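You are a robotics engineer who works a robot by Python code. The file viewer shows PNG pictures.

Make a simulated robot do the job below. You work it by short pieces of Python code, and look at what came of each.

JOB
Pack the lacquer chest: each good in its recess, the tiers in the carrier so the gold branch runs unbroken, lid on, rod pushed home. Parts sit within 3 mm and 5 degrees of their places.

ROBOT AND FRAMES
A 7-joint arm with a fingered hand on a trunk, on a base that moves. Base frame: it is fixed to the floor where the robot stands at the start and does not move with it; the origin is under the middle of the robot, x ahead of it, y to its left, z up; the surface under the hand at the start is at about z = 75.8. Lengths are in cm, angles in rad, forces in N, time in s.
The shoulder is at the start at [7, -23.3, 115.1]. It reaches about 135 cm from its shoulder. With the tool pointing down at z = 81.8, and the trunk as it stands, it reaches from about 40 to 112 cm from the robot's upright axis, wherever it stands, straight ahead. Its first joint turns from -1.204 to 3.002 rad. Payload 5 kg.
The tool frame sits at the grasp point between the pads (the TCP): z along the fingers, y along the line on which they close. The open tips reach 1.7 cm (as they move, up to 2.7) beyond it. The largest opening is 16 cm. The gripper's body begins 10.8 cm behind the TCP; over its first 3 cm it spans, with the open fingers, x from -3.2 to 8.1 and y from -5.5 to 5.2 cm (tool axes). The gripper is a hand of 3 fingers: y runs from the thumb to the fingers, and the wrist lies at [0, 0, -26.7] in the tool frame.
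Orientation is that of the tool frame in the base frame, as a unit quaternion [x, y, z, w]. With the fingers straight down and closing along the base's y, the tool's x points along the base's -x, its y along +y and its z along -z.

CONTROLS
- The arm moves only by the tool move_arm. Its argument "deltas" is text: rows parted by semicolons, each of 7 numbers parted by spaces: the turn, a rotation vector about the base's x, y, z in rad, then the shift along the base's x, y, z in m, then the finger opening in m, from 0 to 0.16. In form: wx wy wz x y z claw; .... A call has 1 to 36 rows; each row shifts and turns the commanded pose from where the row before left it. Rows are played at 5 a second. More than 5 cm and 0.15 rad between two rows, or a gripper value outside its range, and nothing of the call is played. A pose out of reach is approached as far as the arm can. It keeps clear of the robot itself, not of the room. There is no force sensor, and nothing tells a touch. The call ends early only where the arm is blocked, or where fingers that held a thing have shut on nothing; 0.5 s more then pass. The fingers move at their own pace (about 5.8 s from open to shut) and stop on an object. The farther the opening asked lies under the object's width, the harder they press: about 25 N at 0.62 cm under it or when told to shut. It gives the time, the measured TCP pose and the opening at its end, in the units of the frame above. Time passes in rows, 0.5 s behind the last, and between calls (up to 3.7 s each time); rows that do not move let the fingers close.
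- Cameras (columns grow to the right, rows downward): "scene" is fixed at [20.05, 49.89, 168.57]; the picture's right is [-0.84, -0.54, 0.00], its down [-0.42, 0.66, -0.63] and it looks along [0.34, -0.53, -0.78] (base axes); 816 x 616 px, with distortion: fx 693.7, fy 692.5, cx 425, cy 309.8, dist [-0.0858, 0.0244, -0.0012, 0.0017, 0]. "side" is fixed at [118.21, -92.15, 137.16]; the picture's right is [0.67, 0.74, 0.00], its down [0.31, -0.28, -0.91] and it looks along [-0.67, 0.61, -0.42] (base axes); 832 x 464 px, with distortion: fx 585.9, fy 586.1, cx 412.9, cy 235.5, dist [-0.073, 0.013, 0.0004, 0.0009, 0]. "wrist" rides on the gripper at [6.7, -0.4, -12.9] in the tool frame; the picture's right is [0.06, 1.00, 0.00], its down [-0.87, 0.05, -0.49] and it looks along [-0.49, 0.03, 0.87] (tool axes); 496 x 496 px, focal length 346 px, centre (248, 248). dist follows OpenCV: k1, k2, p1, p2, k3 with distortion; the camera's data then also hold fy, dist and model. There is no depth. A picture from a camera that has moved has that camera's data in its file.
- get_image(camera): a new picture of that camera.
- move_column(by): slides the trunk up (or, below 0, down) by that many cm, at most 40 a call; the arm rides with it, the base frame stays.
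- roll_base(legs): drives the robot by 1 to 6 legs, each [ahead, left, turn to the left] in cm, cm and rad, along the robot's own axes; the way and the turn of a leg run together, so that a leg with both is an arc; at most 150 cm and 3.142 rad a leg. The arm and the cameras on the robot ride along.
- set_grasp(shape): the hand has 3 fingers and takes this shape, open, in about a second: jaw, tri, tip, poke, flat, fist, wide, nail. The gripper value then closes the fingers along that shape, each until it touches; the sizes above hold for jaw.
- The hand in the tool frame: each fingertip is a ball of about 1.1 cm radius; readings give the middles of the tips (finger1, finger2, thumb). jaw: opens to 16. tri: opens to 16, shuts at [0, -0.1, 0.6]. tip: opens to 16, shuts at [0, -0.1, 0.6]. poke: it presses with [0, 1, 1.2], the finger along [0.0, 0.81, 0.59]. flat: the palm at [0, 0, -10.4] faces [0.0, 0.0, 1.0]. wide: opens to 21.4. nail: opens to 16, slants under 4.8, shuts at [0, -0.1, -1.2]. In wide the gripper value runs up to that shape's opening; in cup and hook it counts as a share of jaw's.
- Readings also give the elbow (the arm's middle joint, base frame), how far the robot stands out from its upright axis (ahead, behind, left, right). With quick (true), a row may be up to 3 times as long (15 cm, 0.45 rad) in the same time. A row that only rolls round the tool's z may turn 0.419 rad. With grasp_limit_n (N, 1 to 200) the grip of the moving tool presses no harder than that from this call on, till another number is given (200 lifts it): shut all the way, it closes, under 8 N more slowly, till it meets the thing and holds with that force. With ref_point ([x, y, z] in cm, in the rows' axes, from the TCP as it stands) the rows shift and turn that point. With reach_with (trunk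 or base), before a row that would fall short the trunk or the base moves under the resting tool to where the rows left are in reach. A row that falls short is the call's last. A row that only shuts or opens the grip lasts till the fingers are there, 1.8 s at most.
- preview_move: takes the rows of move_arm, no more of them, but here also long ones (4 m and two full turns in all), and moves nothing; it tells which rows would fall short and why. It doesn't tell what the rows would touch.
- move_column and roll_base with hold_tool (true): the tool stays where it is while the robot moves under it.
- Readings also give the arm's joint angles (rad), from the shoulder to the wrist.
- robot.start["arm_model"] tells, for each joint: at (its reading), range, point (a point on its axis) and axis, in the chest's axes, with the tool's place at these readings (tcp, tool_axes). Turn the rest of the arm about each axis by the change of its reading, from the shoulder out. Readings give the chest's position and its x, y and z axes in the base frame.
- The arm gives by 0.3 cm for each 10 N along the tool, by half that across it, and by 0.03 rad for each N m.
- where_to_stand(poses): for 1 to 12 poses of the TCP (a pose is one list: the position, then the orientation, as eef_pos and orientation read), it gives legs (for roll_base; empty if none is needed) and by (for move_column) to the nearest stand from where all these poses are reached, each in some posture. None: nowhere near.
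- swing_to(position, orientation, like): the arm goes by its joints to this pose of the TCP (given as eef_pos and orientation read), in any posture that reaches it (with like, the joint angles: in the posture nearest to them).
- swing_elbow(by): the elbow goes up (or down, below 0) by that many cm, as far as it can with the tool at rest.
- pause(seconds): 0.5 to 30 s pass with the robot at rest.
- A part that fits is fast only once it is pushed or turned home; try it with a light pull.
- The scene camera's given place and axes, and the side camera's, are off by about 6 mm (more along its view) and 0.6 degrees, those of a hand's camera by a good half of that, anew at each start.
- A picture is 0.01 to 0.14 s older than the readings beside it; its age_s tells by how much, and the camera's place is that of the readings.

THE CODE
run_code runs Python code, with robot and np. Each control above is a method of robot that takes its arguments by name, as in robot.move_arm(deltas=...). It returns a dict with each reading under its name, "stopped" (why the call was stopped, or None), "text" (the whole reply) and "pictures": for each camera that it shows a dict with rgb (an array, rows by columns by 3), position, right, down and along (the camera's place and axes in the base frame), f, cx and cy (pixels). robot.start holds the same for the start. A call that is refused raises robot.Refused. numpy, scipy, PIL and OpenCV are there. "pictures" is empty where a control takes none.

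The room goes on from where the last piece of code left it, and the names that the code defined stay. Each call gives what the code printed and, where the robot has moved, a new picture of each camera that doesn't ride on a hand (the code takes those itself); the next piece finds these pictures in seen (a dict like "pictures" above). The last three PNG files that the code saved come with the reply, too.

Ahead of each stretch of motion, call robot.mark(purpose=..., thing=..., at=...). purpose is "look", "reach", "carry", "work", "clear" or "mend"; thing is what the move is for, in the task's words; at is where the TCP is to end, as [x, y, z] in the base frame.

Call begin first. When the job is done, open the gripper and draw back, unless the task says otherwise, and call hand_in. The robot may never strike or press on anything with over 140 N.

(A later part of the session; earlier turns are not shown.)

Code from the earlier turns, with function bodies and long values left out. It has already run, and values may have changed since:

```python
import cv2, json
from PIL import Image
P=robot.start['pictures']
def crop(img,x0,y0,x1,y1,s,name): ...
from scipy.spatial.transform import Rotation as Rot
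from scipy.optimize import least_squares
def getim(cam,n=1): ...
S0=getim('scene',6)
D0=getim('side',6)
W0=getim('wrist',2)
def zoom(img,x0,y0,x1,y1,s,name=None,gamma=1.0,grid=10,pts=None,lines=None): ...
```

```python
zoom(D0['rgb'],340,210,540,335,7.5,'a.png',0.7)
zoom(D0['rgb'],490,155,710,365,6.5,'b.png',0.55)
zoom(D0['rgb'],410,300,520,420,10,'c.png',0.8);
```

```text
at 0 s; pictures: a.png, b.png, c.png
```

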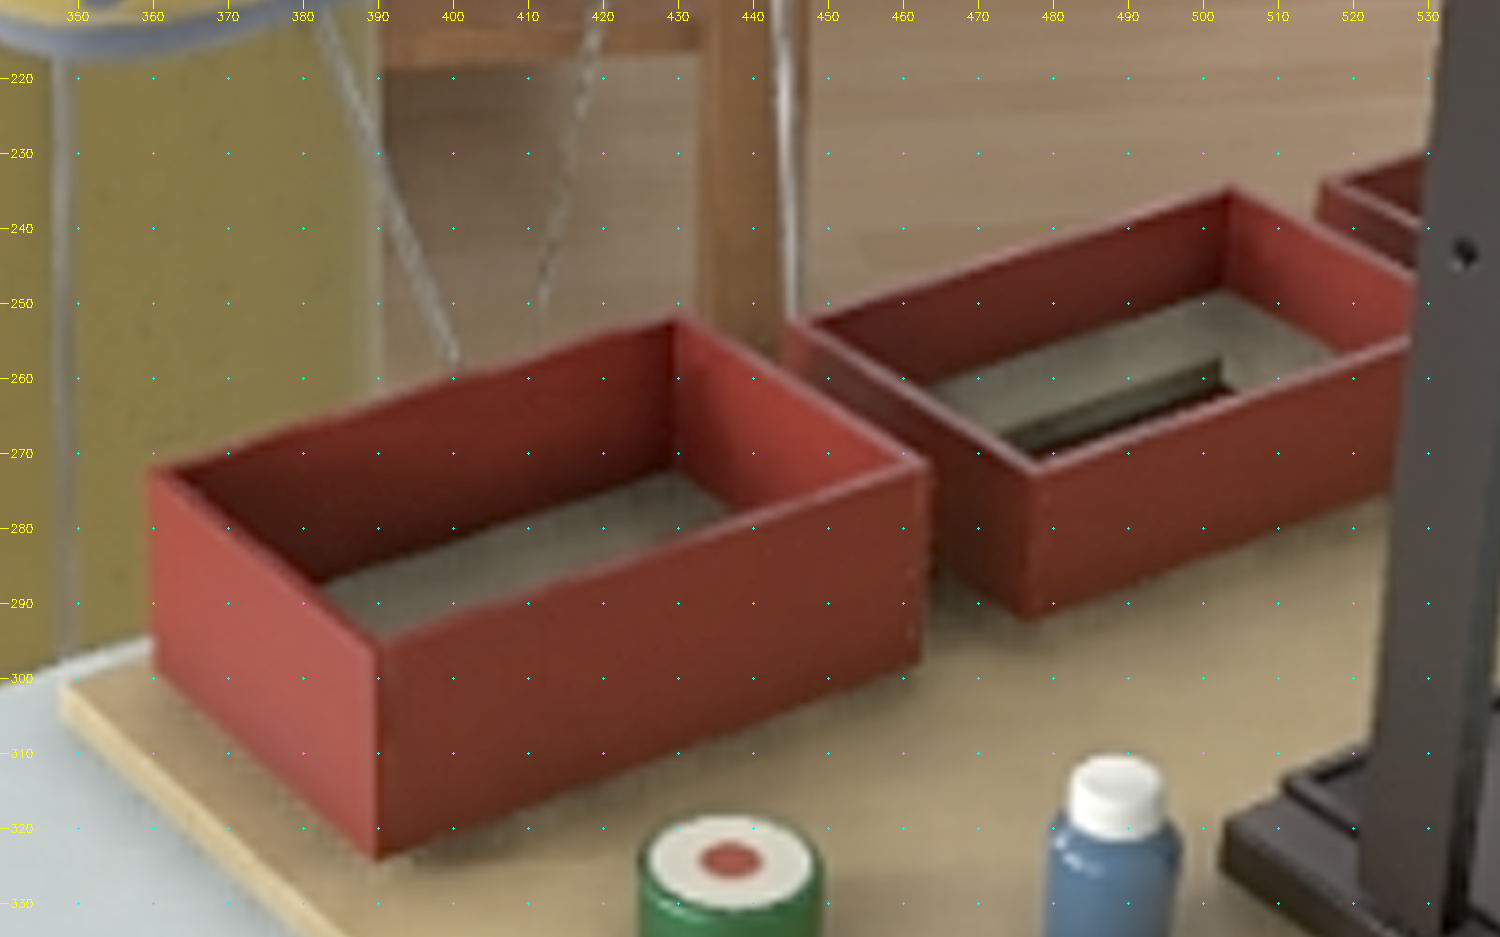

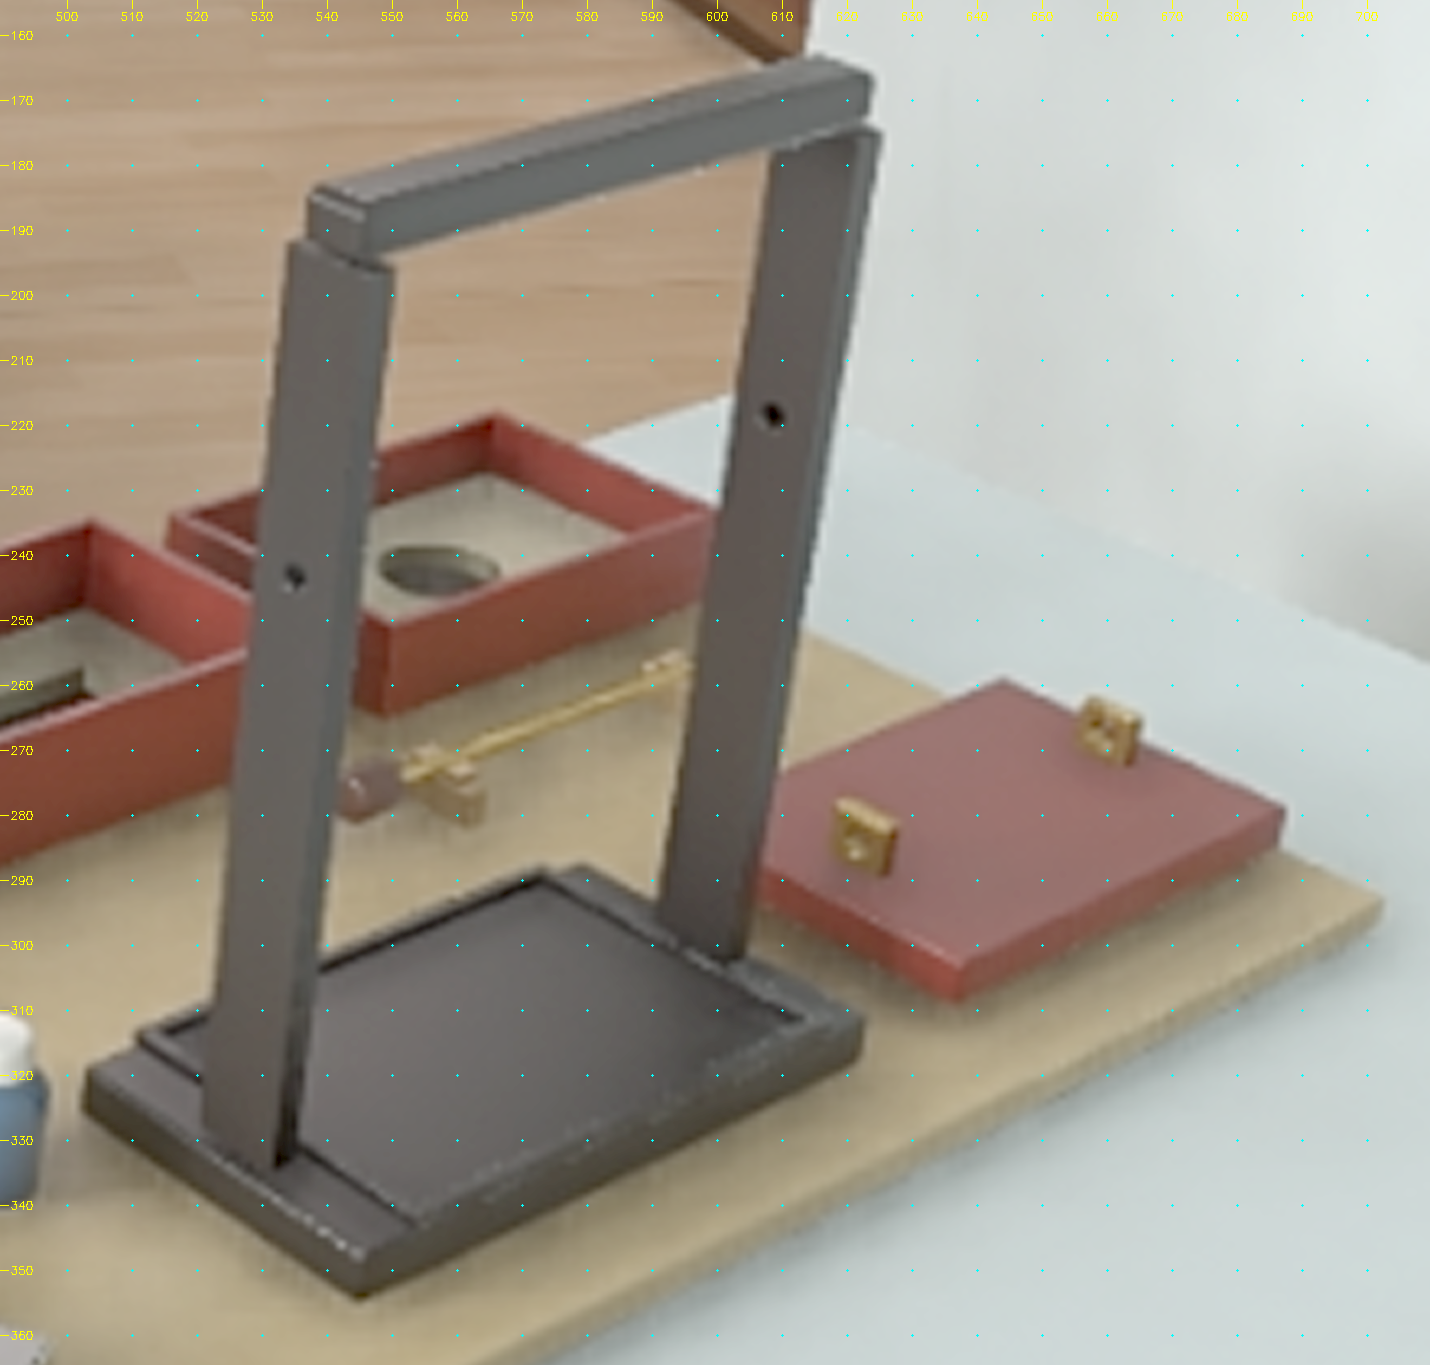

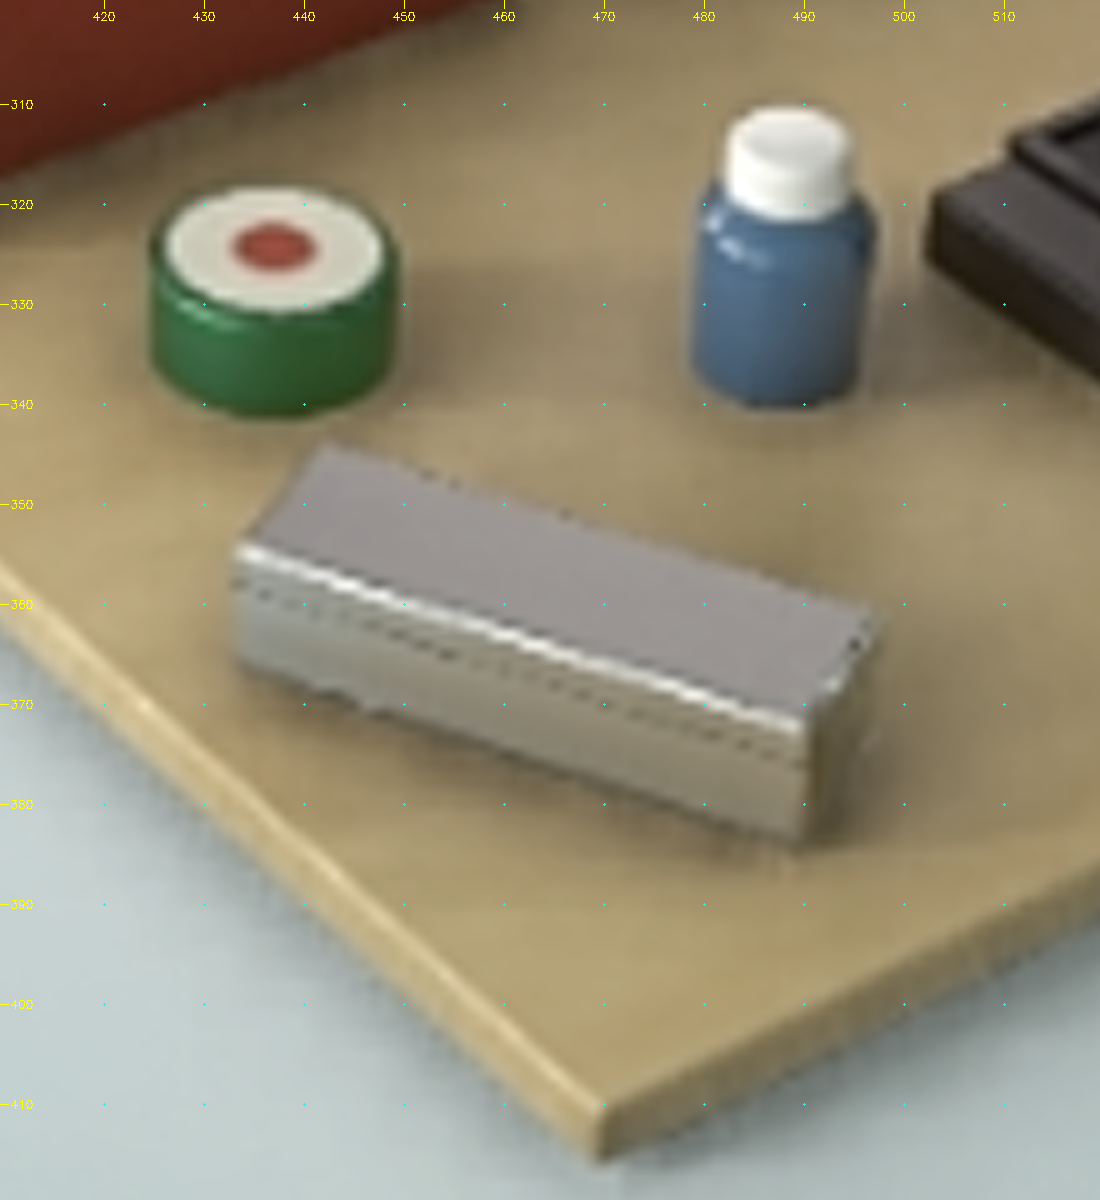

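```python
class Cam:
    def __init__(s,p,corr=None):
        s.pos=np.array(p['position'],float)
        R=np.array([p['right'],p['down'],p['along']],float).T
        U,_,Vt=np.linalg.svd(R); s.R=U@Vt
        s.fx=p['f']; s.fy=p.get('fy',p['f']); s.cx=p['cx']; s.cy=p['cy']
        s.d=np.array(p.get('dist',np.zeros(5)),float)
        if 'dist' not in p: s.cx-=0.5; s.cy-=0.5
        if corr is not None:
            s.pos=s.pos+s.R@np.array(corr[:3]); s.R=s.R@Rot.from_rotvec(corr[3:6]).as_matrix()
    def proj(s,X):
        X=np.asarray(X,float); c=(X-s.pos)@s.R
        x=c[...,0]/c[...,2]; y=c[...,1]/c[...,2]; r2=x*x+y*y; k1,k2,p1,p2,k3=s.d
        g=1+k1*r2+k2*r2*r2+k3*r2**3
        xd=x*g+2*p1*x*y+p2*(r2+2*x*x); yd=y*g+p1*(r2+2*y*y)+2*p2*x*y
        return np.stack([s.fx*xd+s.cx,s.fy*yd+s.cy],-1)
    def ray(s,uv):
        K=np.array([[s.fx,0,s.cx],[0,s.fy,s.cy],[0,0,1]])
        n=cv2.undistortPoints(np.array(uv,float).reshape(1,1,2),K,s.d).ravel()
        d=s.R@np.array([n[0],n[1],1]); return d/np.linalg.norm(d)
    def atz(s,uv,z):
        d=s.ray(uv); return s.pos+d*(z-s.pos[2])/d[2]
    def atplane(s,uv,p0,n):
        d=s.ray(uv); return s.pos+d*np.dot(np.array(p0)-s.pos,n)/np.dot(d,n)
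def tri(obs):
    A=np.zeros((3,3)); b=np.zeros(3)
    for c,uv in obs:
        d=c.ray(uv); M=np.eye(3)-np.outer(d,d); A+=M; b+=M@c.pos
    X=np.linalg.solve(A,b)
    return X,[np.round(c.proj(X)-uv,1) for c,uv in obs]
cs=Cam(S0); cd=Cam(D0)
# key: (obj, sx, sy, level)
oS={('A',1,-1,'t'):(545.7,225.2),('A',-1,-1,'t'):(598.5,255.0),('A',-1,1,'t'):(541.3,314.5),('A',1,1,'t'):(486.5,280.3),
('A',-1,1,'b'):(536.7,336.5),('A',1,1,'b'):(484.2,303.3),('A',-1,-1,'b'):(592.3,278.5),
('B',1,-1,'t'):(472.3,298.6),('B',-1,-1,'t'):(527.3,333.6),('B',-1,1,'t'):(458.6,404.8),('B',1,1,'t'):(402.6,364.0),
('B',-1,1,'b'):(457.4,420.2),('B',1,1,'b'):(403.0,379.8),('B',-1,-1,'b'):(523.5,350.8),
('C',1,-1,'t'):(386.8,385.0),('C',-1,-1,'t'):(442.8,426.7),('C',-1,1,'t'):(362.3,511.3),('C',1,1,'t'):(304.3,462.3),
('C',-1,1,'b'):(362.5,521.8),('C',-1,-1,'b'):(442,439),('C',1,1,'b'):(307,473.5),
('L',1,-1,'t'):(283.8,319.6),('L',-1,-1,'t'):(330.0,355.3),('L',-1,1,'t'):(248.8,425.5),('L',1,1,'t'):(203.0,384.8),('L',-1,1,'b'):(250.2,429.8),
('M',1,-1,'t'):(440.7,183.7),('M',-1,-1,'t'):(604.5,277.8),('M',-1,1,'t'):(360.8,538.0),('M',1,1,'t'):(189.5,383.0),
('T',1,-1,'t'):(398.3,125.7),('T',-1,-1,'t'):(407.8,131.5),('T',-1,1,'t'):(313.0,198.5),('T',1,1,'t'):(302.7,192.0),
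('K',1,-1,'t'):(387.0,238.3),('K',-1,-1,'t'):(432.4,267.5),('K',-1,1,'t'):(349.7,339.0),('K',1,1,'t'):(303.8,305.5),('K',-1,1,'b'):(350,344.2),('K',-1,-1,'b'):(432.3,272.7),
('G',0,0,'t'):(493.0,240.4),('F',0,0,'t'):(444.6,238.7)}
oD={('A',-1,-1,'t'):(359.0,272.0),('A',-1,1,'t'):(430.2,251.0),('A',1,1,'t'):(463.7,271.0),('A',1,-1,'t'):(390.0,296.0),
('A',-1,-1,'b'):(360.0,299.0),('A',1,-1,'b'):(389.8,324.5),('A',1,1,'b'):(462.3,298.0),
('B',-1,-1,'t'):(444.3,252.3),('B',-1,1,'t'):(504.0,234.0),('B',1,-1,'t'):(477.5,272.7),('B',1,-1,'b'):(477.0,292.7),
('C',-1,-1,'t'):(515.5,233.8),('C',-1,1,'t'):(566.2,217.8),('C',1,-1,'t'):(549.6,250.8),('C',1,-1,'b'):(548.8,265.0),
('L',-1,1,'t'):(644.0,258.8),('L',1,1,'t'):(687.5,279.2),('L',1,-1,'t'):(637.3,302.8),('L',1,-1,'b'):(636.5,309.0),('L',1,1,'b'):(686.5,285.0),
('M',-1,-1,'t'):(347.5,301.0),('M',1,-1,'t'):(469.8,411.3),('M',1,1,'t'):(702.7,293.0),('M',1,-1,'b'):(469.6,416.2),
('T',-1,-1,'t'):(537.3,183.8),('T',1,-1,'t'):(545.5,187.5),('T',1,1,'t'):(624.2,166.3),('T',-1,1,'t'):(615.5,162.8),
('K',-1,-1,'t'):(502.7,319.6),('K',1,-1,'t'):(545.3,348.2),('K',1,1,'t'):(623.2,311.3),('K',-1,1,'t'):(579.5,287.5),('K',-1,-1,'b'):(502.0,325.5),('K',1,-1,'b'):(544.8,354.8),('K',1,1,'b'):(622.3,317.5),
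('G',0,0,'t'):(437.0,324.3),('F',0,0,'t'):(488.5,313.7)}
for k in oS:
    if k in oD: print(k,*tri([(cs,oS[k]),(cd,oD[k])]))
Image.fromarray(W0['rgb']).save('a.png')
zoom(D0['rgb'],40,0,300,260,5,'b.png',0.6,20);
```

```text
('A', 1, -1, 't') [ 49.242 -35.105  84.213] [array([-0.6,  0.2]), array([-0.6, -0.2])]
('A', -1, -1, 't') [ 38.496 -33.611  84.138] [array([ 0., -0.]), array([0., 0.])]
('A', -1, 1, 't') [ 40.921 -17.054  83.965] [array([ 0.5, -0.1]), array([0.4, 0.1])]
('A', 1, 1, 't') [ 51.634 -18.523  84.126] [array([ 0.2, -0. ]), array([0.1, 0. ])]
('A', 1, 1, 'b') [ 51.642 -18.597  78.175] [array([ 0.2, -0. ]), array([0.2, 0. ])]
('A', -1, -1, 'b') [ 38.453 -33.643  78.169] [array([-0.,  0.]), array([-0., -0.])]
('B', 1, -1, 't') [ 52.155 -15.027  82.686] [array([ 0.4, -0.1]), array([0.3, 0.1])]
('B', -1, -1, 't') [ 41.407 -13.459  82.66 ] [array([ 0.3, -0.1]), array([0.2, 0.1])]
('B', -1, 1, 't') [43.813  3.195 82.543] [array([ 1. , -0.1]), array([0.6, 0.1])]
('C', 1, -1, 't') [54.766  5.447 81.607] [array([ 1.3, -0. ]), array([0.9, 0.1])]
('C', -1, -1, 't') [44.135  6.99  81.539] [array([ 1. , -0.1]), array([0.6, 0.1])]
('C', -1, 1, 't') [46.472 23.585 81.536] [array([0.5, 0. ]), array([0.3, 0. ])]
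('L', 1, -1, 't') [77.012  3.04  79.552] [array([1.2, 0.2]), array([ 1.1, -0.1])]
('L', -1, 1, 't') [68.706 21.221 79.534] [array([1.1, 0.2]), array([ 0.7, -0.1])]
('L', 1, 1, 't') [79.397 19.629 79.429] [array([1.5, 0.4]), array([ 1.2, -0.2])]
('M', 1, -1, 't') [ 74.228 -41.028  77.847] [array([-0.5,  0.1]), array([-0.6, -0.1])]
('M', -1, -1, 't') [ 36.778 -35.433  77.679] [array([ 0.1, -0. ]), array([0.1, 0. ])]
('M', 1, 1, 't') [82.813 19.925 77.489] [array([1.1, 0.3]), array([ 0.9, -0.2])]
('T', 1, -1, 't') [ 69.368 -20.316 106.328] [array([-0.1,  0. ]), array([-0.1, -0. ])]
('T', -1, -1, 't') [ 67.439 -19.875 106.313] [array([-0.4,  0. ]), array([-0.4, -0. ])]
('T', -1, 1, 't') [ 70.059  -0.861 106.341] [array([-0.3, -0.1]), array([-0.3,  0. ])]
('T', 1, 1, 't') [ 72.035  -1.222 106.278] [array([0.2, 0. ]), array([ 0.2, -0. ])]
('K', 1, -1, 't') [ 73.561 -21.647  79.333] [array([0.3, 0. ]), array([0.4, 0. ])]
('K', -1, -1, 't') [ 62.922 -20.03   79.212] [array([ 0., -0.]), array([0., 0.])]
('K', -1, 1, 't') [65.825  0.282 79.227] [array([0.3, 0. ]), array([0.3, 0. ])]
('K', 1, 1, 't') [76.424 -1.249 79.207] [array([0.6, 0.1]), array([ 0.6, -0. ])]
('K', -1, -1, 'b') [ 62.882 -20.004  77.91 ] [array([ 0.2, -0. ]), array([0.2, 0. ])]
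('G', 0, 0, 't') [ 56.88  -30.762  80.047] [array([-0.1,  0. ]), array([-0.1, -0. ])]
('F', 0, 0, 't') [ 63.169 -24.431  82.458] [array([ 0.2, -0. ]), array([0.2, 0. ])]
at 0 s; pictures: a.png, b.png
```

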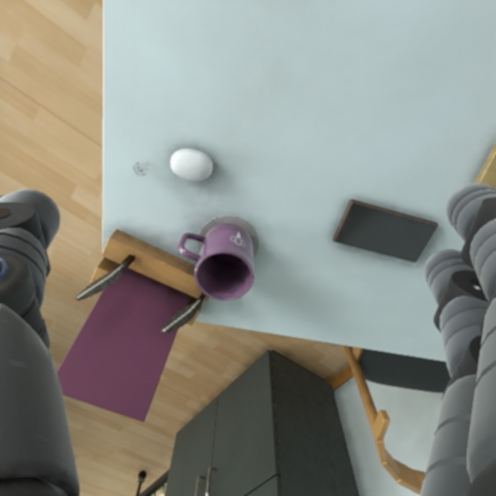

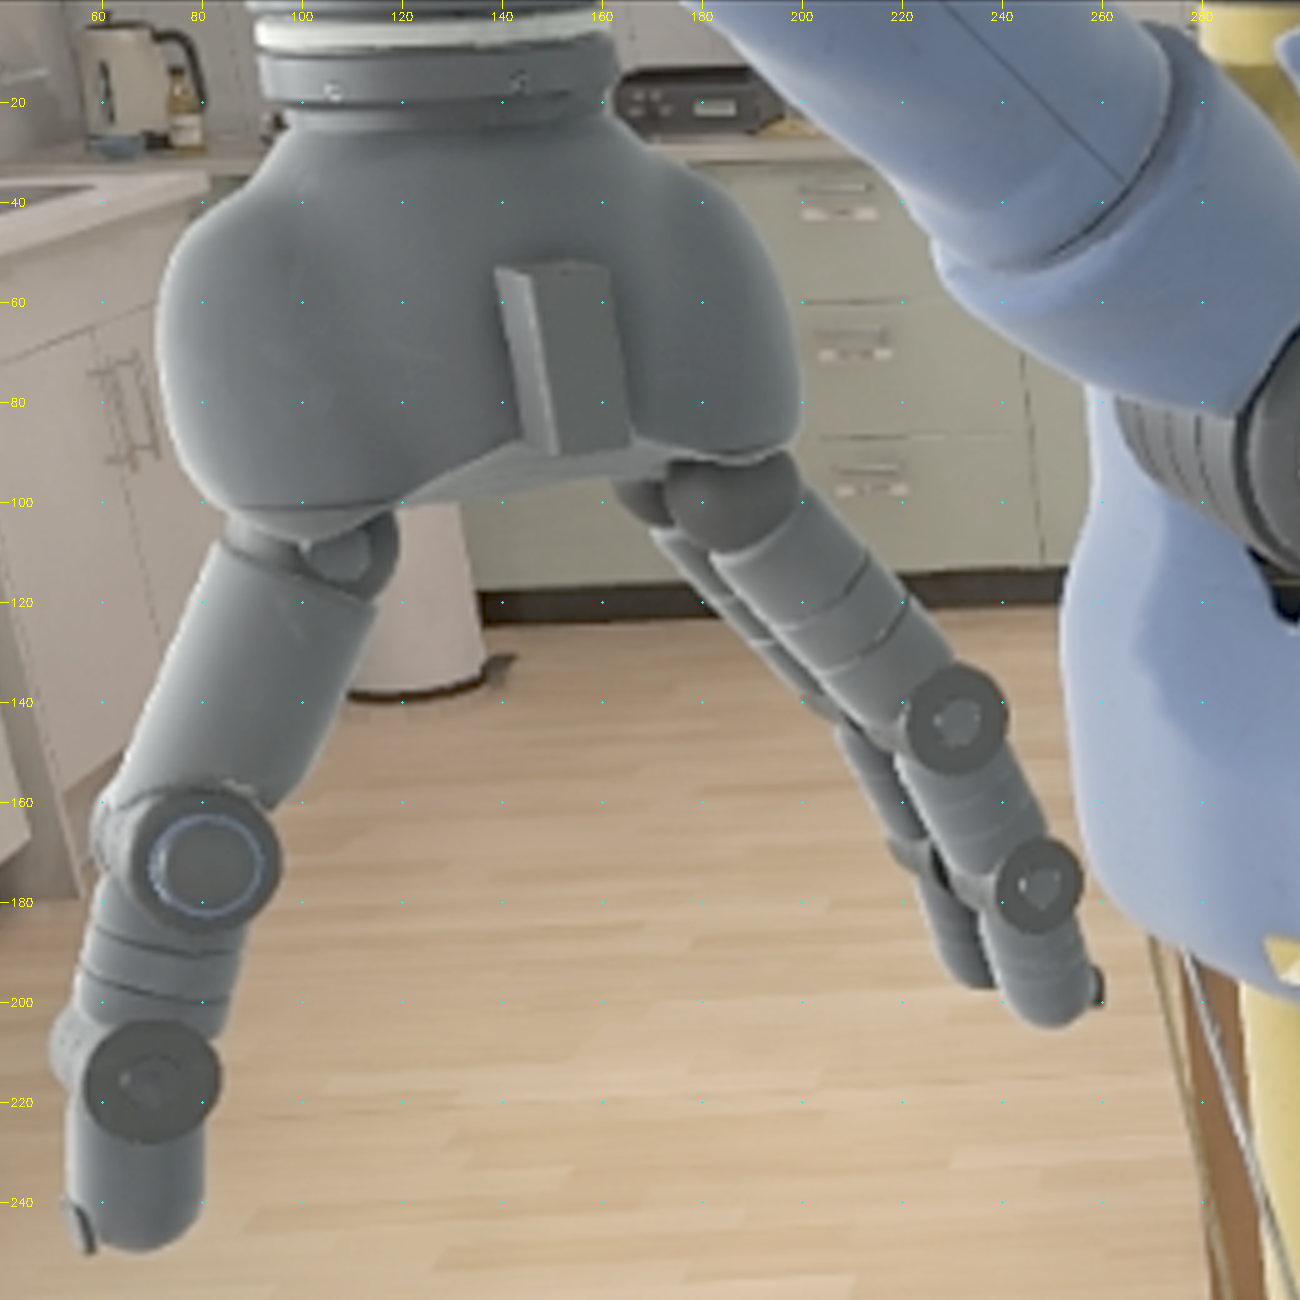

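```python
def Rz(a): return Rot.from_rotvec([0,0,a]).as_matrix()
par=dict(zm=76.7,tm=0.9,W=10.7,Ln=16.7,foot=0.4,hA=6,hB=4.5,hC=3.4,hL=1.3,
 Ax=45.07,Ay=-26.07,Aa=-.14,Bx=48,By=-5.9,Ba=-.14,Cx=50.6,Cy=14.5,Ca=-.14,Lx=72.9,Ly=12.1,La=-.14,
 Mx=59.8,My=-7.8,Ma=-.14,MW=38,ML=61.6,Kx=69.7,Ky=-10.6,Ka=-.14,KW=10.7,KL=20.6,Kh=1.4,TW=2,TL=19.3,Th=28.6,
 Gx=56.9,Gy=-30.8,Gh=2.3,Fx=63.2,Fy=-24.4,Fh=4.8)
for c in 'sdw':
    for i in range(6): par[c+str(i)]=0.
def corr(p,c): return [p[c+str(i)] for i in range(6)]
def loc(p,o,v): return np.array([p[o+'x'],p[o+'y'],p['zm']])+np.asarray(v,float)@Rz(p.get(o+'a',0)).T
def pt(p,k):
    o,sx,sy,l=k
    if o in 'ABCL': return loc(p,o,[sx*p['W']/2,sy*p['Ln']/2,p['foot']+(p['h'+o] if l=='t' else 0)])
    if o=='M': return loc(p,o,[sx*p['MW']/2,sy*p['ML']/2,0 if l=='t' else -p['tm']])
    if o=='K': return loc(p,o,[sx*p['KW']/2,sy*p['KL']/2,p['Kh'] if l=='t' else 0])
    if o=='T': return loc(p,'K',[sx*p['TW']/2,sy*p['TL']/2,p['Th']])
    if o in 'GF': return loc(p,o,[0,0,p[o+'h']])
def priors(p):
    r=[]
    for c,f in (('s',1),('d',1),('w',0.55)):
        r+=list(np.array(corr(p,c))/(f*np.array([.35,.35,.6,.006,.006,.006])))
    return r
def solve(par,fun,free=None,**kw):
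    free=free or list(par)
    def f(x):
        p=dict(par); p.update(zip(free,x)); return np.asarray(fun(p))
    s=least_squares(f,[par[k] for k in free],x_scale='jac',**kw)
    p=dict(par); p.update(zip(free,s.x))
    try: sd=dict(zip(free,np.sqrt(np.diag(np.linalg.pinv(s.jac.T@s.jac)))))
    except Exception: sd={}
    return p,sd,s
def res0(p):
    cs=Cam(S0,corr(p,'s')); cd=Cam(D0,corr(p,'d')); r=[]
    for k,v in oS.items(): r+=list((cs.proj(pt(p,k))-v)/0.4)
    for k,v in oD.items(): r+=list((cd.proj(pt(p,k))-v)/0.4)
    r.append((p['zm']-p['tm']-75.8)/0.15)
    return r+priors(p)
par,sd,s=solve(par,res0)
print(np.sqrt(np.mean(s.fun**2)))
print({k:(round(v,3),round(sd[k],3)) for k,v in par.items()})
cs=Cam(S0,corr(par,'s')); cd=Cam(D0,corr(par,'d'))
def rect(cam,img,f,us,vs):
    U,V=np.meshgrid(us,vs); uv=cam.proj(f(U,V)).astype(np.float32)
    return cv2.remap(img,uv[...,0],uv[...,1],cv2.INTER_CUBIC)
us=np.arange(10,-10,-0.02); rows=[]
for o in 'LACBK':
    z0,z1=(par['foot'],par['foot']+par['h'+o]) if o!='K' else (0,1.9)
    im=rect(cs,S0['rgb'],lambda U,V:loc(par,o,np.stack([U*0-par['W']/2,U,V],-1)),us,np.arange(z1,z0,-0.02))
    im=np.ascontiguousarray(im); cv2.putText(im,o,(5,30),0,1,(255,255,255),2)
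    rows+=[im,np.full((8,len(us),3),255,np.uint8)]
Image.fromarray(np.vstack(rows)).save('a.png')
```

```text
0.7460585158212693
{'zm': (np.float64(76.946), np.float64(0.164)), 'tm': (np.float64(1.101), np.float64(0.095)), 'W': (np.float64(10.875), np.float64(0.047)), 'Ln': (np.float64(16.846), np.float64(0.067)), 'foot': (np.float64(0.479), np.float64(0.042)), 'hA': (np.float64(5.95), np.float64(0.049)), 'hB': (np.float64(4.518), np.float64(0.05)), 'hC': (np.float64(3.503), np.float64(0.056)), 'hL': (np.float64(1.358), np.float64(0.053)), 'Ax': (np.float64(44.994), np.float64(0.311)), 'Ay': (np.float64(-25.409), np.float64(0.319)), 'Aa': (np.float64(-0.141), np.float64(0.003)), 'Bx': (np.float64(47.899), np.float64(0.309)), 'By': (np.float64(-5.132), np.float64(0.318)), 'Ba': (np.float64(-0.142), np.float64(0.003)), 'Cx': (np.float64(50.554), np.float64(0.315)), 'Cy': (np.float64(15.42), np.float64(0.337)), 'Ca': (np.float64(-0.141), np.float64(0.003)), 'Lx': (np.float64(72.842), np.float64(0.318)), 'Ly': (np.float64(13.107), np.float64(0.332)), 'La': (np.float64(-0.144), np.float64(0.004)), 'Mx': (np.float64(59.757), np.float64(0.307)), 'My': (np.float64(-6.886), np.float64(0.314)), 'Ma': (np.float64(-0.141), np.float64(0.003)), 'MW': (np.float64(37.805), np.float64(0.153)), 'ML': (np.float64(61.814), np.float64(0.239)), 'Kx': (np.float64(69.614), np.float64(0.307)), 'Ky': (np.float64(-9.735), np.float64(0.309)), 'Ka': (np.float64(-0.141), np.float64(0.003)), 'KW': (np.float64(10.739), np.float64(0.061)), 'KL': (np.float64(20.62), np.float64(0.092)), 'Kh': (np.float64(1.512), np.float64(0.044)), 'TW': (np.float64(1.928), np.float64(0.053)), 'TL': (np.float64(19.219), np.float64(0.094)), 'Th': (np.float64(28.817), np.float64(0.116)), 'Gx': (np.float64(56.802), np.float64(0.316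)), 'Gy': (np.float64(-30.015), np.float64(0.323)), 'Gh': (np.float64(2.279), np.float64(0.072)), 'Fx': (np.float64(63.089), np.float64(0.314)), 'Fy': (np.float64(-23.623), np.float64(0.319)), 'Fh': (np.float64(4.72), np.float64(0.072)), 's0': (np.float64(-0.049), np.float64(0.322)), 's1': (np.float64(0.05), np.float64(0.279)), 's2': (np.float64(-0.212), np.float64(0.491)), 's3': (np.float64(-0.009), np.float64(0.002)), 's4': (np.float64(-0.002), np.float64(0.002)), 's5': (np.float64(-0.005), np.float64(0.002)), 'd0': (np.float64(-0.069), np.float64(0.322)), 'd1': (np.float64(0.274), np.float64(0.229)), 'd2': (np.float64(0.151), np.float64(0.506)), 'd3': (np.float64(-0.001), np.float64(0.002)), 'd4': (np.float64(0.004), np.float64(0.002)), 'd5': (np.float64(-0.003), np.float64(0.001)), 'w0': (np.float64(0.0), np.float64(0.192)), 'w1': (np.float64(0.0), np.float64(0.192)), 'w2': (np.float64(0.0), np.float64(0.33)), 'w3': (np.float64(0.0), np.float64(0.003)), 'w4': (np.float64(0.0), np.float64(0.003)), 'w5': (np.float64(0.0), np.float64(0.003))}
at 0 s; pictures: a.png
```

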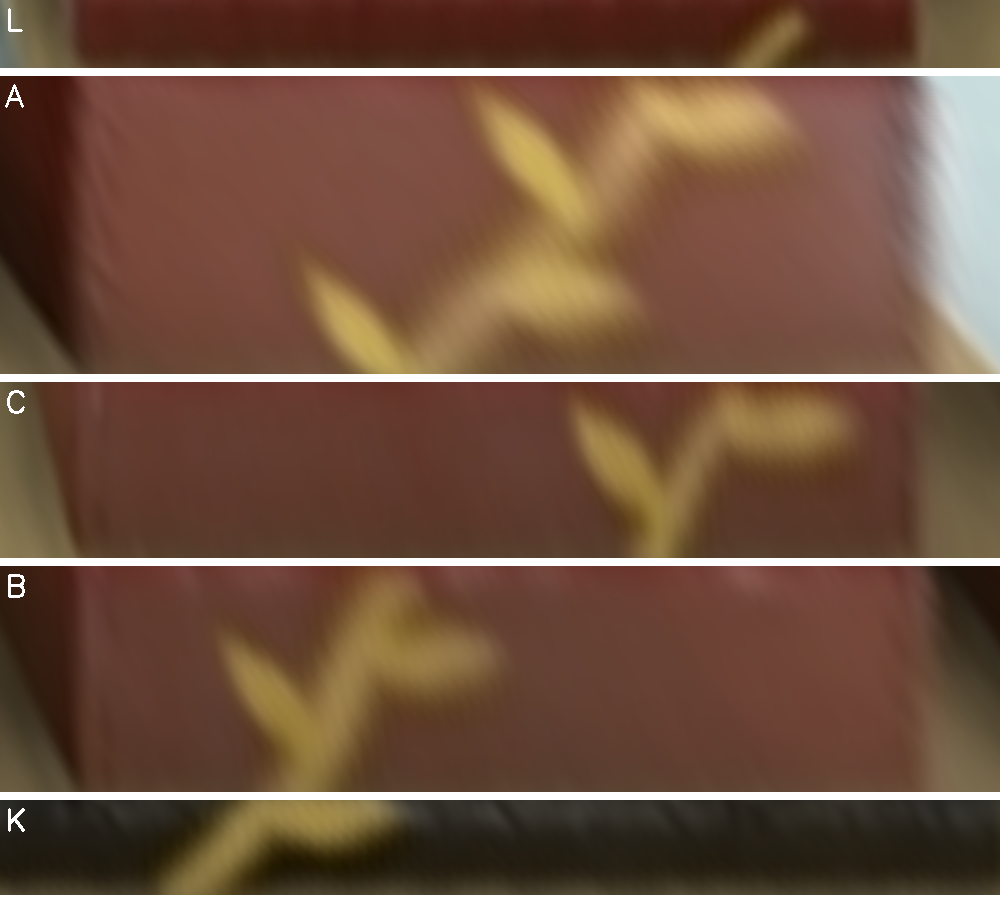

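```python
def inv(p,o,X): return (np.asarray(X)-np.array([p[o+'x'],p[o+'y'],p['zm']]))@Rz(p.get(o+'a',0))
def show(p,sd=None,keys=None): print(', '.join(f"{k}={p[k]:.3f}"+(f"({sd[k]:.3f})" if sd and k in sd else '') for k in (keys or p)))
# insert height from inner corners
for o,uv in (('A',(543.3,246.5)),('B',(471.5,314.3)),('C',(386.8,395.8))):
    X=cs.atplane(uv,loc(par,o,[0,-7.95,0]),Rz(-.141)[:,1]); print(o,'insert',inv(par,o,X))
for o,uv in (('A',(429.7,271.8)),('B',(503,248)),('C',(565,227.5))):
    X=cd.atplane(uv,loc(par,o,[0,7.95,0]),Rz(-.141)[:,1]); print(o,'insert',inv(par,o,X))
zi=par['zm']+1.9
print('recA',[inv(par,'A',cs.atz(u,zi)) for u in [(540,286),(530.3,285),(549.7,287),(539,278.7),(541,293.5)]])
print('recB',[inv(par,'B',cs.atz(u,zi)) for u in [(476,335.5),(493.6,347),(453,388),(435.5,375.4)]])
print('recB side',inv(par,'B',tri([(cs,(453,388)),(cd,(502.5,257))])[0]))
print('recC',[inv(par,'C',cs.atz(u,zi)) for u in [(375.6,452.5),(359.8,454),(391.5,451),(375.5,437.7),(375.5,467.3)]])
print('recC side',inv(par,'C',tri([(cs,(375.6,452.5)),(cd,(557.3,242.3))])[0]))
print('bar',[tri([(cs,a),(cd,b)]) for a,b in [((430.8,196.5),(497.8,360.5)),((483,204.3),(433,354)),((480.2,216.4),(442,343.7)),((426.5,208.3),(497.8,360.5)),((430.8,196.5),(490.5,371.8))]])
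print('lugs',[inv(par,'L',tri([(cs,a),(cd,b)])[0]) for a,b in [((295.2,338),(623,279.5)),((233.3,389.3),(660.7,263.8))]])
n=Rz(-.141)[:,1]
print('holes',inv(par,'K',cs.atplane((401.5,183),loc(par,'K',[0,-8.65,0]),n)),inv(par,'K',cd.atplane((535,243.2),loc(par,'K',[0,-9.65,0]),n)),inv(par,'K',cd.atplane((608.5,218.3),loc(par,'K',[0,8.65,0]),n)))
X,e=tri([(cs,(390.2,352.6)),(cd,(546.3,276.3))]); print('knob',X,e,inv(par,'M',X))
print([inv(par,'M',cs.atz(u,X[2])) for u in [(296,439),(321,416),(373.5,368),(385.5,357),(394.5,348.5)]])
us=np.arange(33,-33,-0.05); vs=np.arange(21,-21,-0.05)
im=rect(cs,S0['rgb'],lambda U,V:loc(par,'M',np.stack([V,U,U*0+1.8],-1)),us,vs)
Image.fromarray((255*(im/255.)**.6).astype(np.uint8)).save('a.png')
```

```text
A insert [ 4.825 -7.95   1.861]
B insert [ 4.984 -7.943  1.739]
C insert [ 5.121 -7.951  1.795]
A insert [-4.907  7.95   1.808]
B insert [-4.949  7.943  1.759]
C insert [-4.911  7.951  1.639]
recA [array([-0.098,  0.165,  1.9  ]), array([1.288, 1.068, 1.9  ]), array([-1.483, -0.737,  1.9  ]), array([ 0.984, -1.087,  1.9  ]), array([-1.187,  1.432,  1.9  ])]
recB [array([ 1.655, -4.907,  1.9  ]), array([-1.873, -4.951,  1.9  ]), array([-1.868,  5.199,  1.9  ]), array([1.626, 5.198, 1.9  ])]
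recB side [-1.798  5.021  1.62 ]
recC [array([-0.14 ,  0.118,  1.9  ]), array([1.399, 1.773, 1.9  ]), array([-1.695, -1.549,  1.9  ]), array([ 1.498, -1.607,  1.9  ]), array([-1.712,  1.815,  1.9  ])]
recC side [-0.047  0.022  1.637]
bar [(array([ 71.81 , -32.036,  80.818]), [array([-2.2,  0.1]), array([-2.6, -0.5])]), (array([ 62.874, -36.946,  79.545]), [array([-0.1,  0. ]), array([-0.1, -0. ])]), (array([ 61.743, -33.821,  79.508]), [array([-0.4,  0.1]), array([-0.4, -0.1])]), (array([ 71.139, -30.38 ,  79.506]), [array([ 0.4, -0. ]), array([0.4, 0.1])]), (array([ 72.231, -33.501,  79.535]), [array([ 0.1, -0. ]), array([0.1, 0. ])])]
lugs [array([-0.031, -6.285,  3.785]), array([-0.005,  6.305,  3.65 ])]
holes [-0.201 -8.65  19.002] [-0.091 -9.65  18.791] [ 0.112  8.65  18.97 ]
knob [58.638 -0.1   78.629] [array([0., 0.]), array([0., 0.])] [-2.06   6.562  1.682]
[array([-2.082, 26.884,  1.682]), array([-2.067, 21.8  ,  1.682]), array([-2.072, 10.432,  1.682]), array([-2.07 ,  7.675,  1.682]), array([-2.036,  5.529,  1.682])]
at 0 s; pictures: a.png
```

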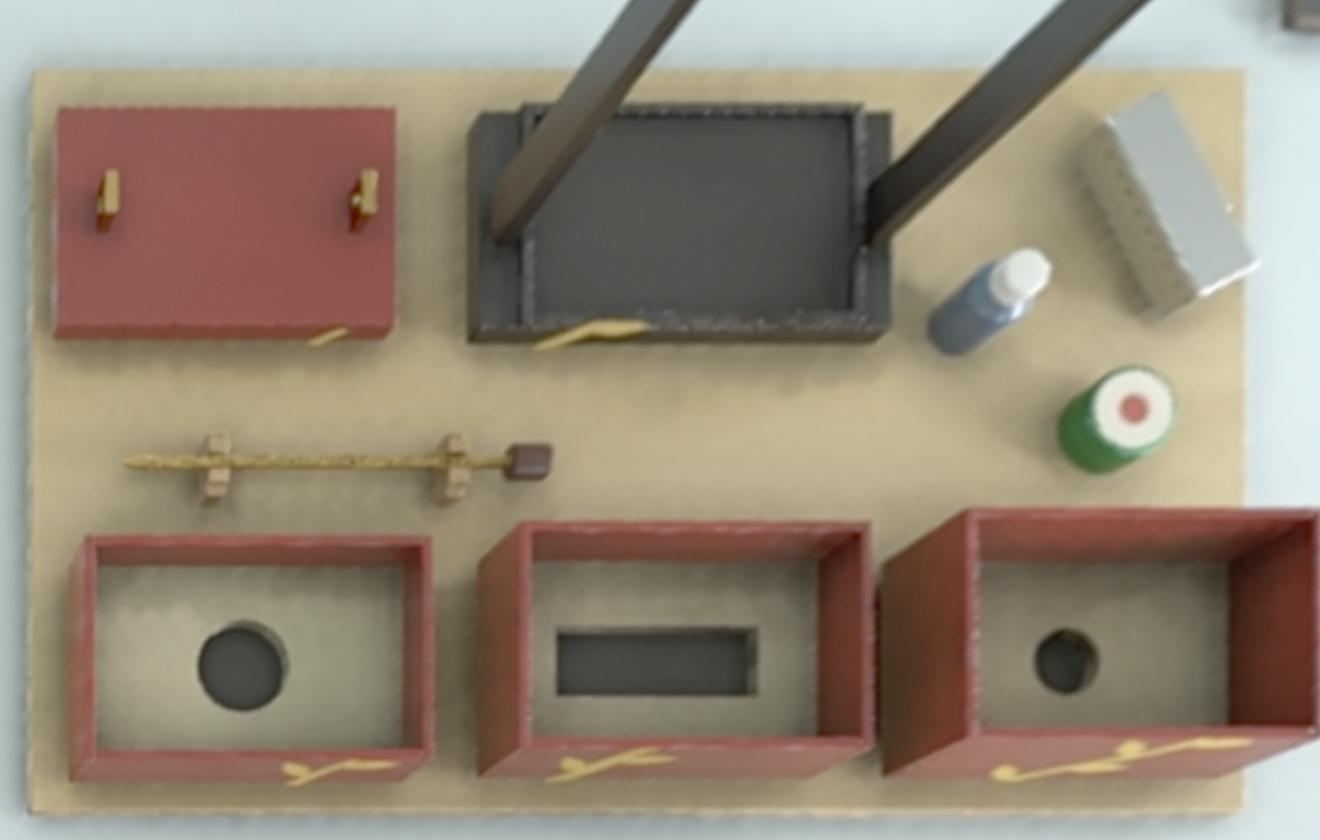

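```python
from scipy.spatial.transform import Slerp
from scipy.ndimage import gaussian_filter1d
R0=Rot.from_quat([0,1,0,0])
def ori(yaw,tilt=0.):  # tilt>0: wrist leans toward the camera side
    return Rot.from_rotvec([0,0,yaw])*Rot.from_rotvec([0,-tilt,0])*R0
last=robot.start
cmd=dict(p=np.array(last['eef_pos'],float),R=Rot.from_quat(last['orientation']),w=16.)
def fmt(rows): return '; '.join(' '.join(f'{v:.6f}' for v in r) for r in rows)
def torows(poses,c=None):
    c=c or cmd; p,R=c['p'],c['R']; rows=[]
    for q,Q,w in poses:
        rows.append(list((Q*R.inv()).as_rotvec())+list((np.array(q)-p)/100)+[w/100]); p,R=np.array(q,float),Q
    return rows
def path(wps,v=3.5,om=0.12,rnd=1.5,ramp=2.0):
    P=[cmd['p']]+[np.array(w[0],float) for w in wps]; Rs=[cmd['R']]+[w[1] for w in wps]; Ws=[cmd['w']]+[w[2] for w in wps]
    T=[0]
    for i in range(1,len(P)):
        vi=wps[i-1][3] if len(wps[i-1])>3 else v
        T.append(T[-1]+max(np.linalg.norm(P[i]-P[i-1])/vi,(Rs[i]*Rs[i-1].inv()).magnitude()/om,abs(Ws[i]-Ws[i-1])/0.6,0.05))
    T=np.array(T); dt=0.02; sg=rnd/2; pad=2.0*sg
    tt=np.arange(-2*pad-1,T[-1]+2*pad+1,dt)
    q=np.array([r.as_quat() for r in Rs])
    for i in range(1,len(q)):
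        if q[i]@q[i-1]<0:q[i]*=-1
    qq=Slerp(T,Rot.from_quat(q))(np.clip(tt,0,T[-1])).as_quat()
    for i in range(1,len(qq)):
        if qq[i]@qq[i-1]<0:qq[i]*=-1
    A=np.column_stack([np.interp(tt,T,[p[j] for p in P]) for j in range(3)]+[qq,np.interp(tt,T,Ws)])
    A=gaussian_filter1d(A,sg/dt,axis=0,mode='nearest',truncate=2.0)
    n=int(np.ceil(T[-1]+2*pad-0.3)); ts=np.linspace(-pad,T[-1]+pad,n+1)[1:]
    out=[]
    for t in ts:
        a=np.array([np.interp(t,tt,A[:,j]) for j in range(8)]); out.append((a[:3],Rot.from_quat(a[3:7]),a[7]))
    out[-1]=(P[-1],Rs[-1],Ws[-1])
    return out
log=[]
def report(r):
    p=np.array(r['eef_pos']); R=Rot.from_quat(r['orientation'])
    print('t',r['clock'],'stopped',r['stopped'],'pos',p,'err',p-cmd['p'],'rot err',(R*cmd['R'].inv()).as_rotvec(),'w',r['width'],'\n tips',r['fingertips'],'q',r['joint angles'],'elbow',r['elbow'],'base',r['robot x, y, heading'])
def play(poses,**kw):
    global last
    for i in range(0,len(poses),36):
        ch=poses[i:i+36]
        r=robot.move_arm(deltas=fmt(torows(ch)),**kw); last=r
        cmd.update(p=np.array(ch[-1][0],float),R=ch[-1][1],w=ch[-1][2]); log.append((dict(cmd),{k:v for k,v in r.items() if k!='pictures'}))
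        report(r)
        if r['stopped']: print(r['text']); raise RuntimeError('stopped')
    return r
def prev(poses):
    r=robot.preview_move(deltas=fmt(torows(poses))); print(r['text']); return r
ya=-0.141
tests={'tin':(loc(par,'G',[0,0,2.4]),ori(ya)),'Cin':(loc(par,'C',[0,0,3.4]),ori(ya)),'Ain':(loc(par,'A',[0,0,4]),ori(ya)),
'bar':([67,-33.7,79.5],ori(0.353)),'Bin':(loc(par,'B',[0,0,3.5]),ori(ya+np.pi/2)),
'Bg':(loc(par,'B',[-3.9,0,3.5]),ori(ya,.3)),'Ag':(loc(par,'A',[-3.9,0,4.5]),ori(ya,.3)),'Cg':(loc(par,'C',[-3.9,0,3]),ori(ya,.3)),
'Aup':(loc(par,'A',[0,0,14]),ori(ya,.3)),'Cup':(loc(par,'C',[0,-10,18]),ori(ya,.3)),
'K1':(loc(par,'K',[-4,0,5]),ori(ya,.3)),'K3':(loc(par,'K',[-4,0,19]),ori(ya,.15)),'L':(loc(par,'L',[-4,0,2]),ori(ya,.12)),
'rod':([58.9,1.5,79.3],ori(ya+np.pi/2)),'rodin':(loc(par,'K',[0,-30,19.5]),ori(ya+np.pi/2))}
for k,(p,R) in tests.items():
    print('==',k,np.round(p,1)); prev([(np.array(p)+[0,0,15],R,8),(p,R,8)])
```

```text
== tin [ 56.8 -30.   79.3]
every row is in reach
fingertips at the last pose, as now bent (base frame): [[56.3, -20.7, 78.9], [59.3, -21.1, 78.9], [55.3, -38.9, 79.1]]
== Cin [50.6 15.4 80.3]
would fall short: row 1, 2 (row 1: joint 2, 5 at its end (1 is at the shoulder); short by 23.8 cm and 0.035 rad; another posture of the arm reaches the last pose; with reach_with the robot looks for a place from which the rows are in reach)
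fingertips at the last pose, as now bent (base frame): [[50.1, 24.8, 79.9], [53.0, 24.4, 79.9], [49.0, 6.5, 80.1]]
== Ain [ 45.  -25.4  80.9]
would fall short: row 1, 2 (row 1: joint 2, 4 at its end (1 is at the shoulder); short by 5.3 cm and 0.017 rad; the last pose is in reach with the trunk moved by 10.0 cm; with reach_with the robot looks for a place from which the rows are in reach)
fingertips at the last pose, as now bent (base frame): [[44.5, -16.1, 80.5], [47.5, -16.5, 80.5], [43.5, -34.3, 80.7]]
== bar [ 67.  -33.7  79.5]
every row is in reach
fingertips at the last pose, as now bent (base frame): [[62.2, -25.5, 79.1], [65.0, -24.5, 79.1], [69.9, -42.1, 79.3]]
== Bin [47.9 -5.1 80.4]
would fall short: row 1, 2 (row 1: joint 1, 2, 5 at its end (1 is at the shoulder); short by 3.0 cm and 0.052 rad; another posture of the arm reaches the last pose; with reach_with the robot looks for a place from which the rows are in reach)
fingertips at the last pose, as now bent (base frame): [[38.5, -5.1, 80.0], [38.9, -2.2, 80.0], [56.8, -6.2, 80.2]]
== Bg [44.  -4.6 80.4]
would fall short: row 1, 2 (row 1: joint 2, 4 at its end (1 is at the shoulder); short by 27.5 cm and 0.122 rad; the last pose is in reach with the trunk moved by 15.0 cm; with reach_with the robot looks for a place from which the rows are in reach)
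fingertips at the last pose, as now bent (base frame): [[43.8, 4.7, 79.6], [46.7, 4.3, 80.5], [42.7, -13.5, 80.3]]
== Ag [ 41.1 -24.9  81.4]
would fall short: row 1, 2 (row 1: joint 4 at its end (1 is at the shoulder); short by 18.2 cm and 0.105 rad; the last pose is in reach with the trunk moved by 25.0 cm; with reach_with the robot looks for a place from which the rows are in reach)
fingertips at the last pose, as now bent (base frame): [[40.9, -15.5, 80.6], [43.8, -15.9, 81.5], [39.7, -33.8, 81.3]]
== Cg [46.7 16.  79.9]
would fall short: row 1, 2 (row 1: joint 2, 4, 5 at its end (1 is at the shoulder); short by 26.7 cm and 0.087 rad; another posture of the arm reaches the last pose; with reach_with the robot looks for a place from which the rows are in reach)
fingertips at the last pose, as now bent (base frame): [[46.5, 25.3, 79.1], [49.3, 24.9, 80.0], [45.3, 7.1, 79.8]]
== Aup [ 45.  -25.4  90.9]
would fall short: row 1, 2 (row 1: joint 4 at its end (1 is at the shoulder); short by 10.7 cm and 0.07 rad; the last pose is in reach with the trunk moved by -30.0 cm; with reach_with the robot looks for a place from which the rows are in reach)
fingertips at the last pose, as now bent (base frame): [[44.8, -16.1, 90.1], [47.6, -16.5, 91.0], [43.6, -34.3, 90.8]]
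== Cup [49.2  5.5 94.9]
would fall short: row 1, 2 (row 1: joint 2, 5 at its end (1 is at the shoulder); short by 14.3 cm and 0.052 rad; another posture of the arm reaches the last pose; with reach_with the robot looks for a place from which the rows are in reach)
fingertips at the last pose, as now bent (base frame): [[48.9, 14.8, 94.1], [51.8, 14.4, 95.0], [47.8, -3.4, 94.8]]
== K1 [65.7 -9.2 81.9]
would fall short: row 1, 2 (row 1: joint 2, 5 at its end (1 is at the shoulder); short by 1.3 cm and 0.0 rad; another posture of the arm reaches the last pose; with reach_with the robot looks for a place from which the rows are in reach)
fingertips at the last pose, as now bent (base frame): [[65.4, 0.1, 81.1], [68.3, -0.3, 82.0], [64.3, -18.1, 81.8]]
== K3 [65.7 -9.2 95.9]
would fall short: row 1, 2 (row 1: joint 2, 5 at its end (1 is at the shoulder); short by 2.3 cm and 0.017 rad; another posture of the arm reaches the last pose; with reach_with the robot looks for a place from which the rows are in reach)
fingertips at the last pose, as now bent (base frame): [[65.3, 0.2, 95.3], [68.2, -0.2, 95.8], [64.2, -18.1, 95.7]]
== L [68.9 13.7 78.9]
would fall short: row 1, 2 (row 1: joint 2, 5 at its end (1 is at the shoulder); short by 24.9 cm and 0.052 rad; another posture of the arm reaches the last pose; with reach_with the robot looks for a place from which the rows are in reach)
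fingertips at the last pose, as now bent (base frame): [[68.5, 23.0, 78.4], [71.4, 22.6, 78.7], [67.4, 4.8, 78.7]]
== rod [58.9  1.5 79.3]
would fall short: row 1, 2 (row 1: joint 1, 2, 5 at its end (1 is at the shoulder); short by 10.4 cm and 0.192 rad; another posture of the arm reaches the last pose; with reach_with the robot looks for a place from which the rows are in reach)
fingertips at the last pose, as now bent (base frame): [[49.5, 1.5, 78.9], [49.9, 4.5, 78.9], [67.8, 0.5, 79.1]]
== rodin [ 65.4 -39.4  96.4]
every row is in reach
fingertips at the last pose, as now bent (base frame): [[56.0, -39.4, 96.0], [56.4, -36.5, 96.0], [74.3, -40.5, 96.2]]
at 0 s; pictures: scene, side
```

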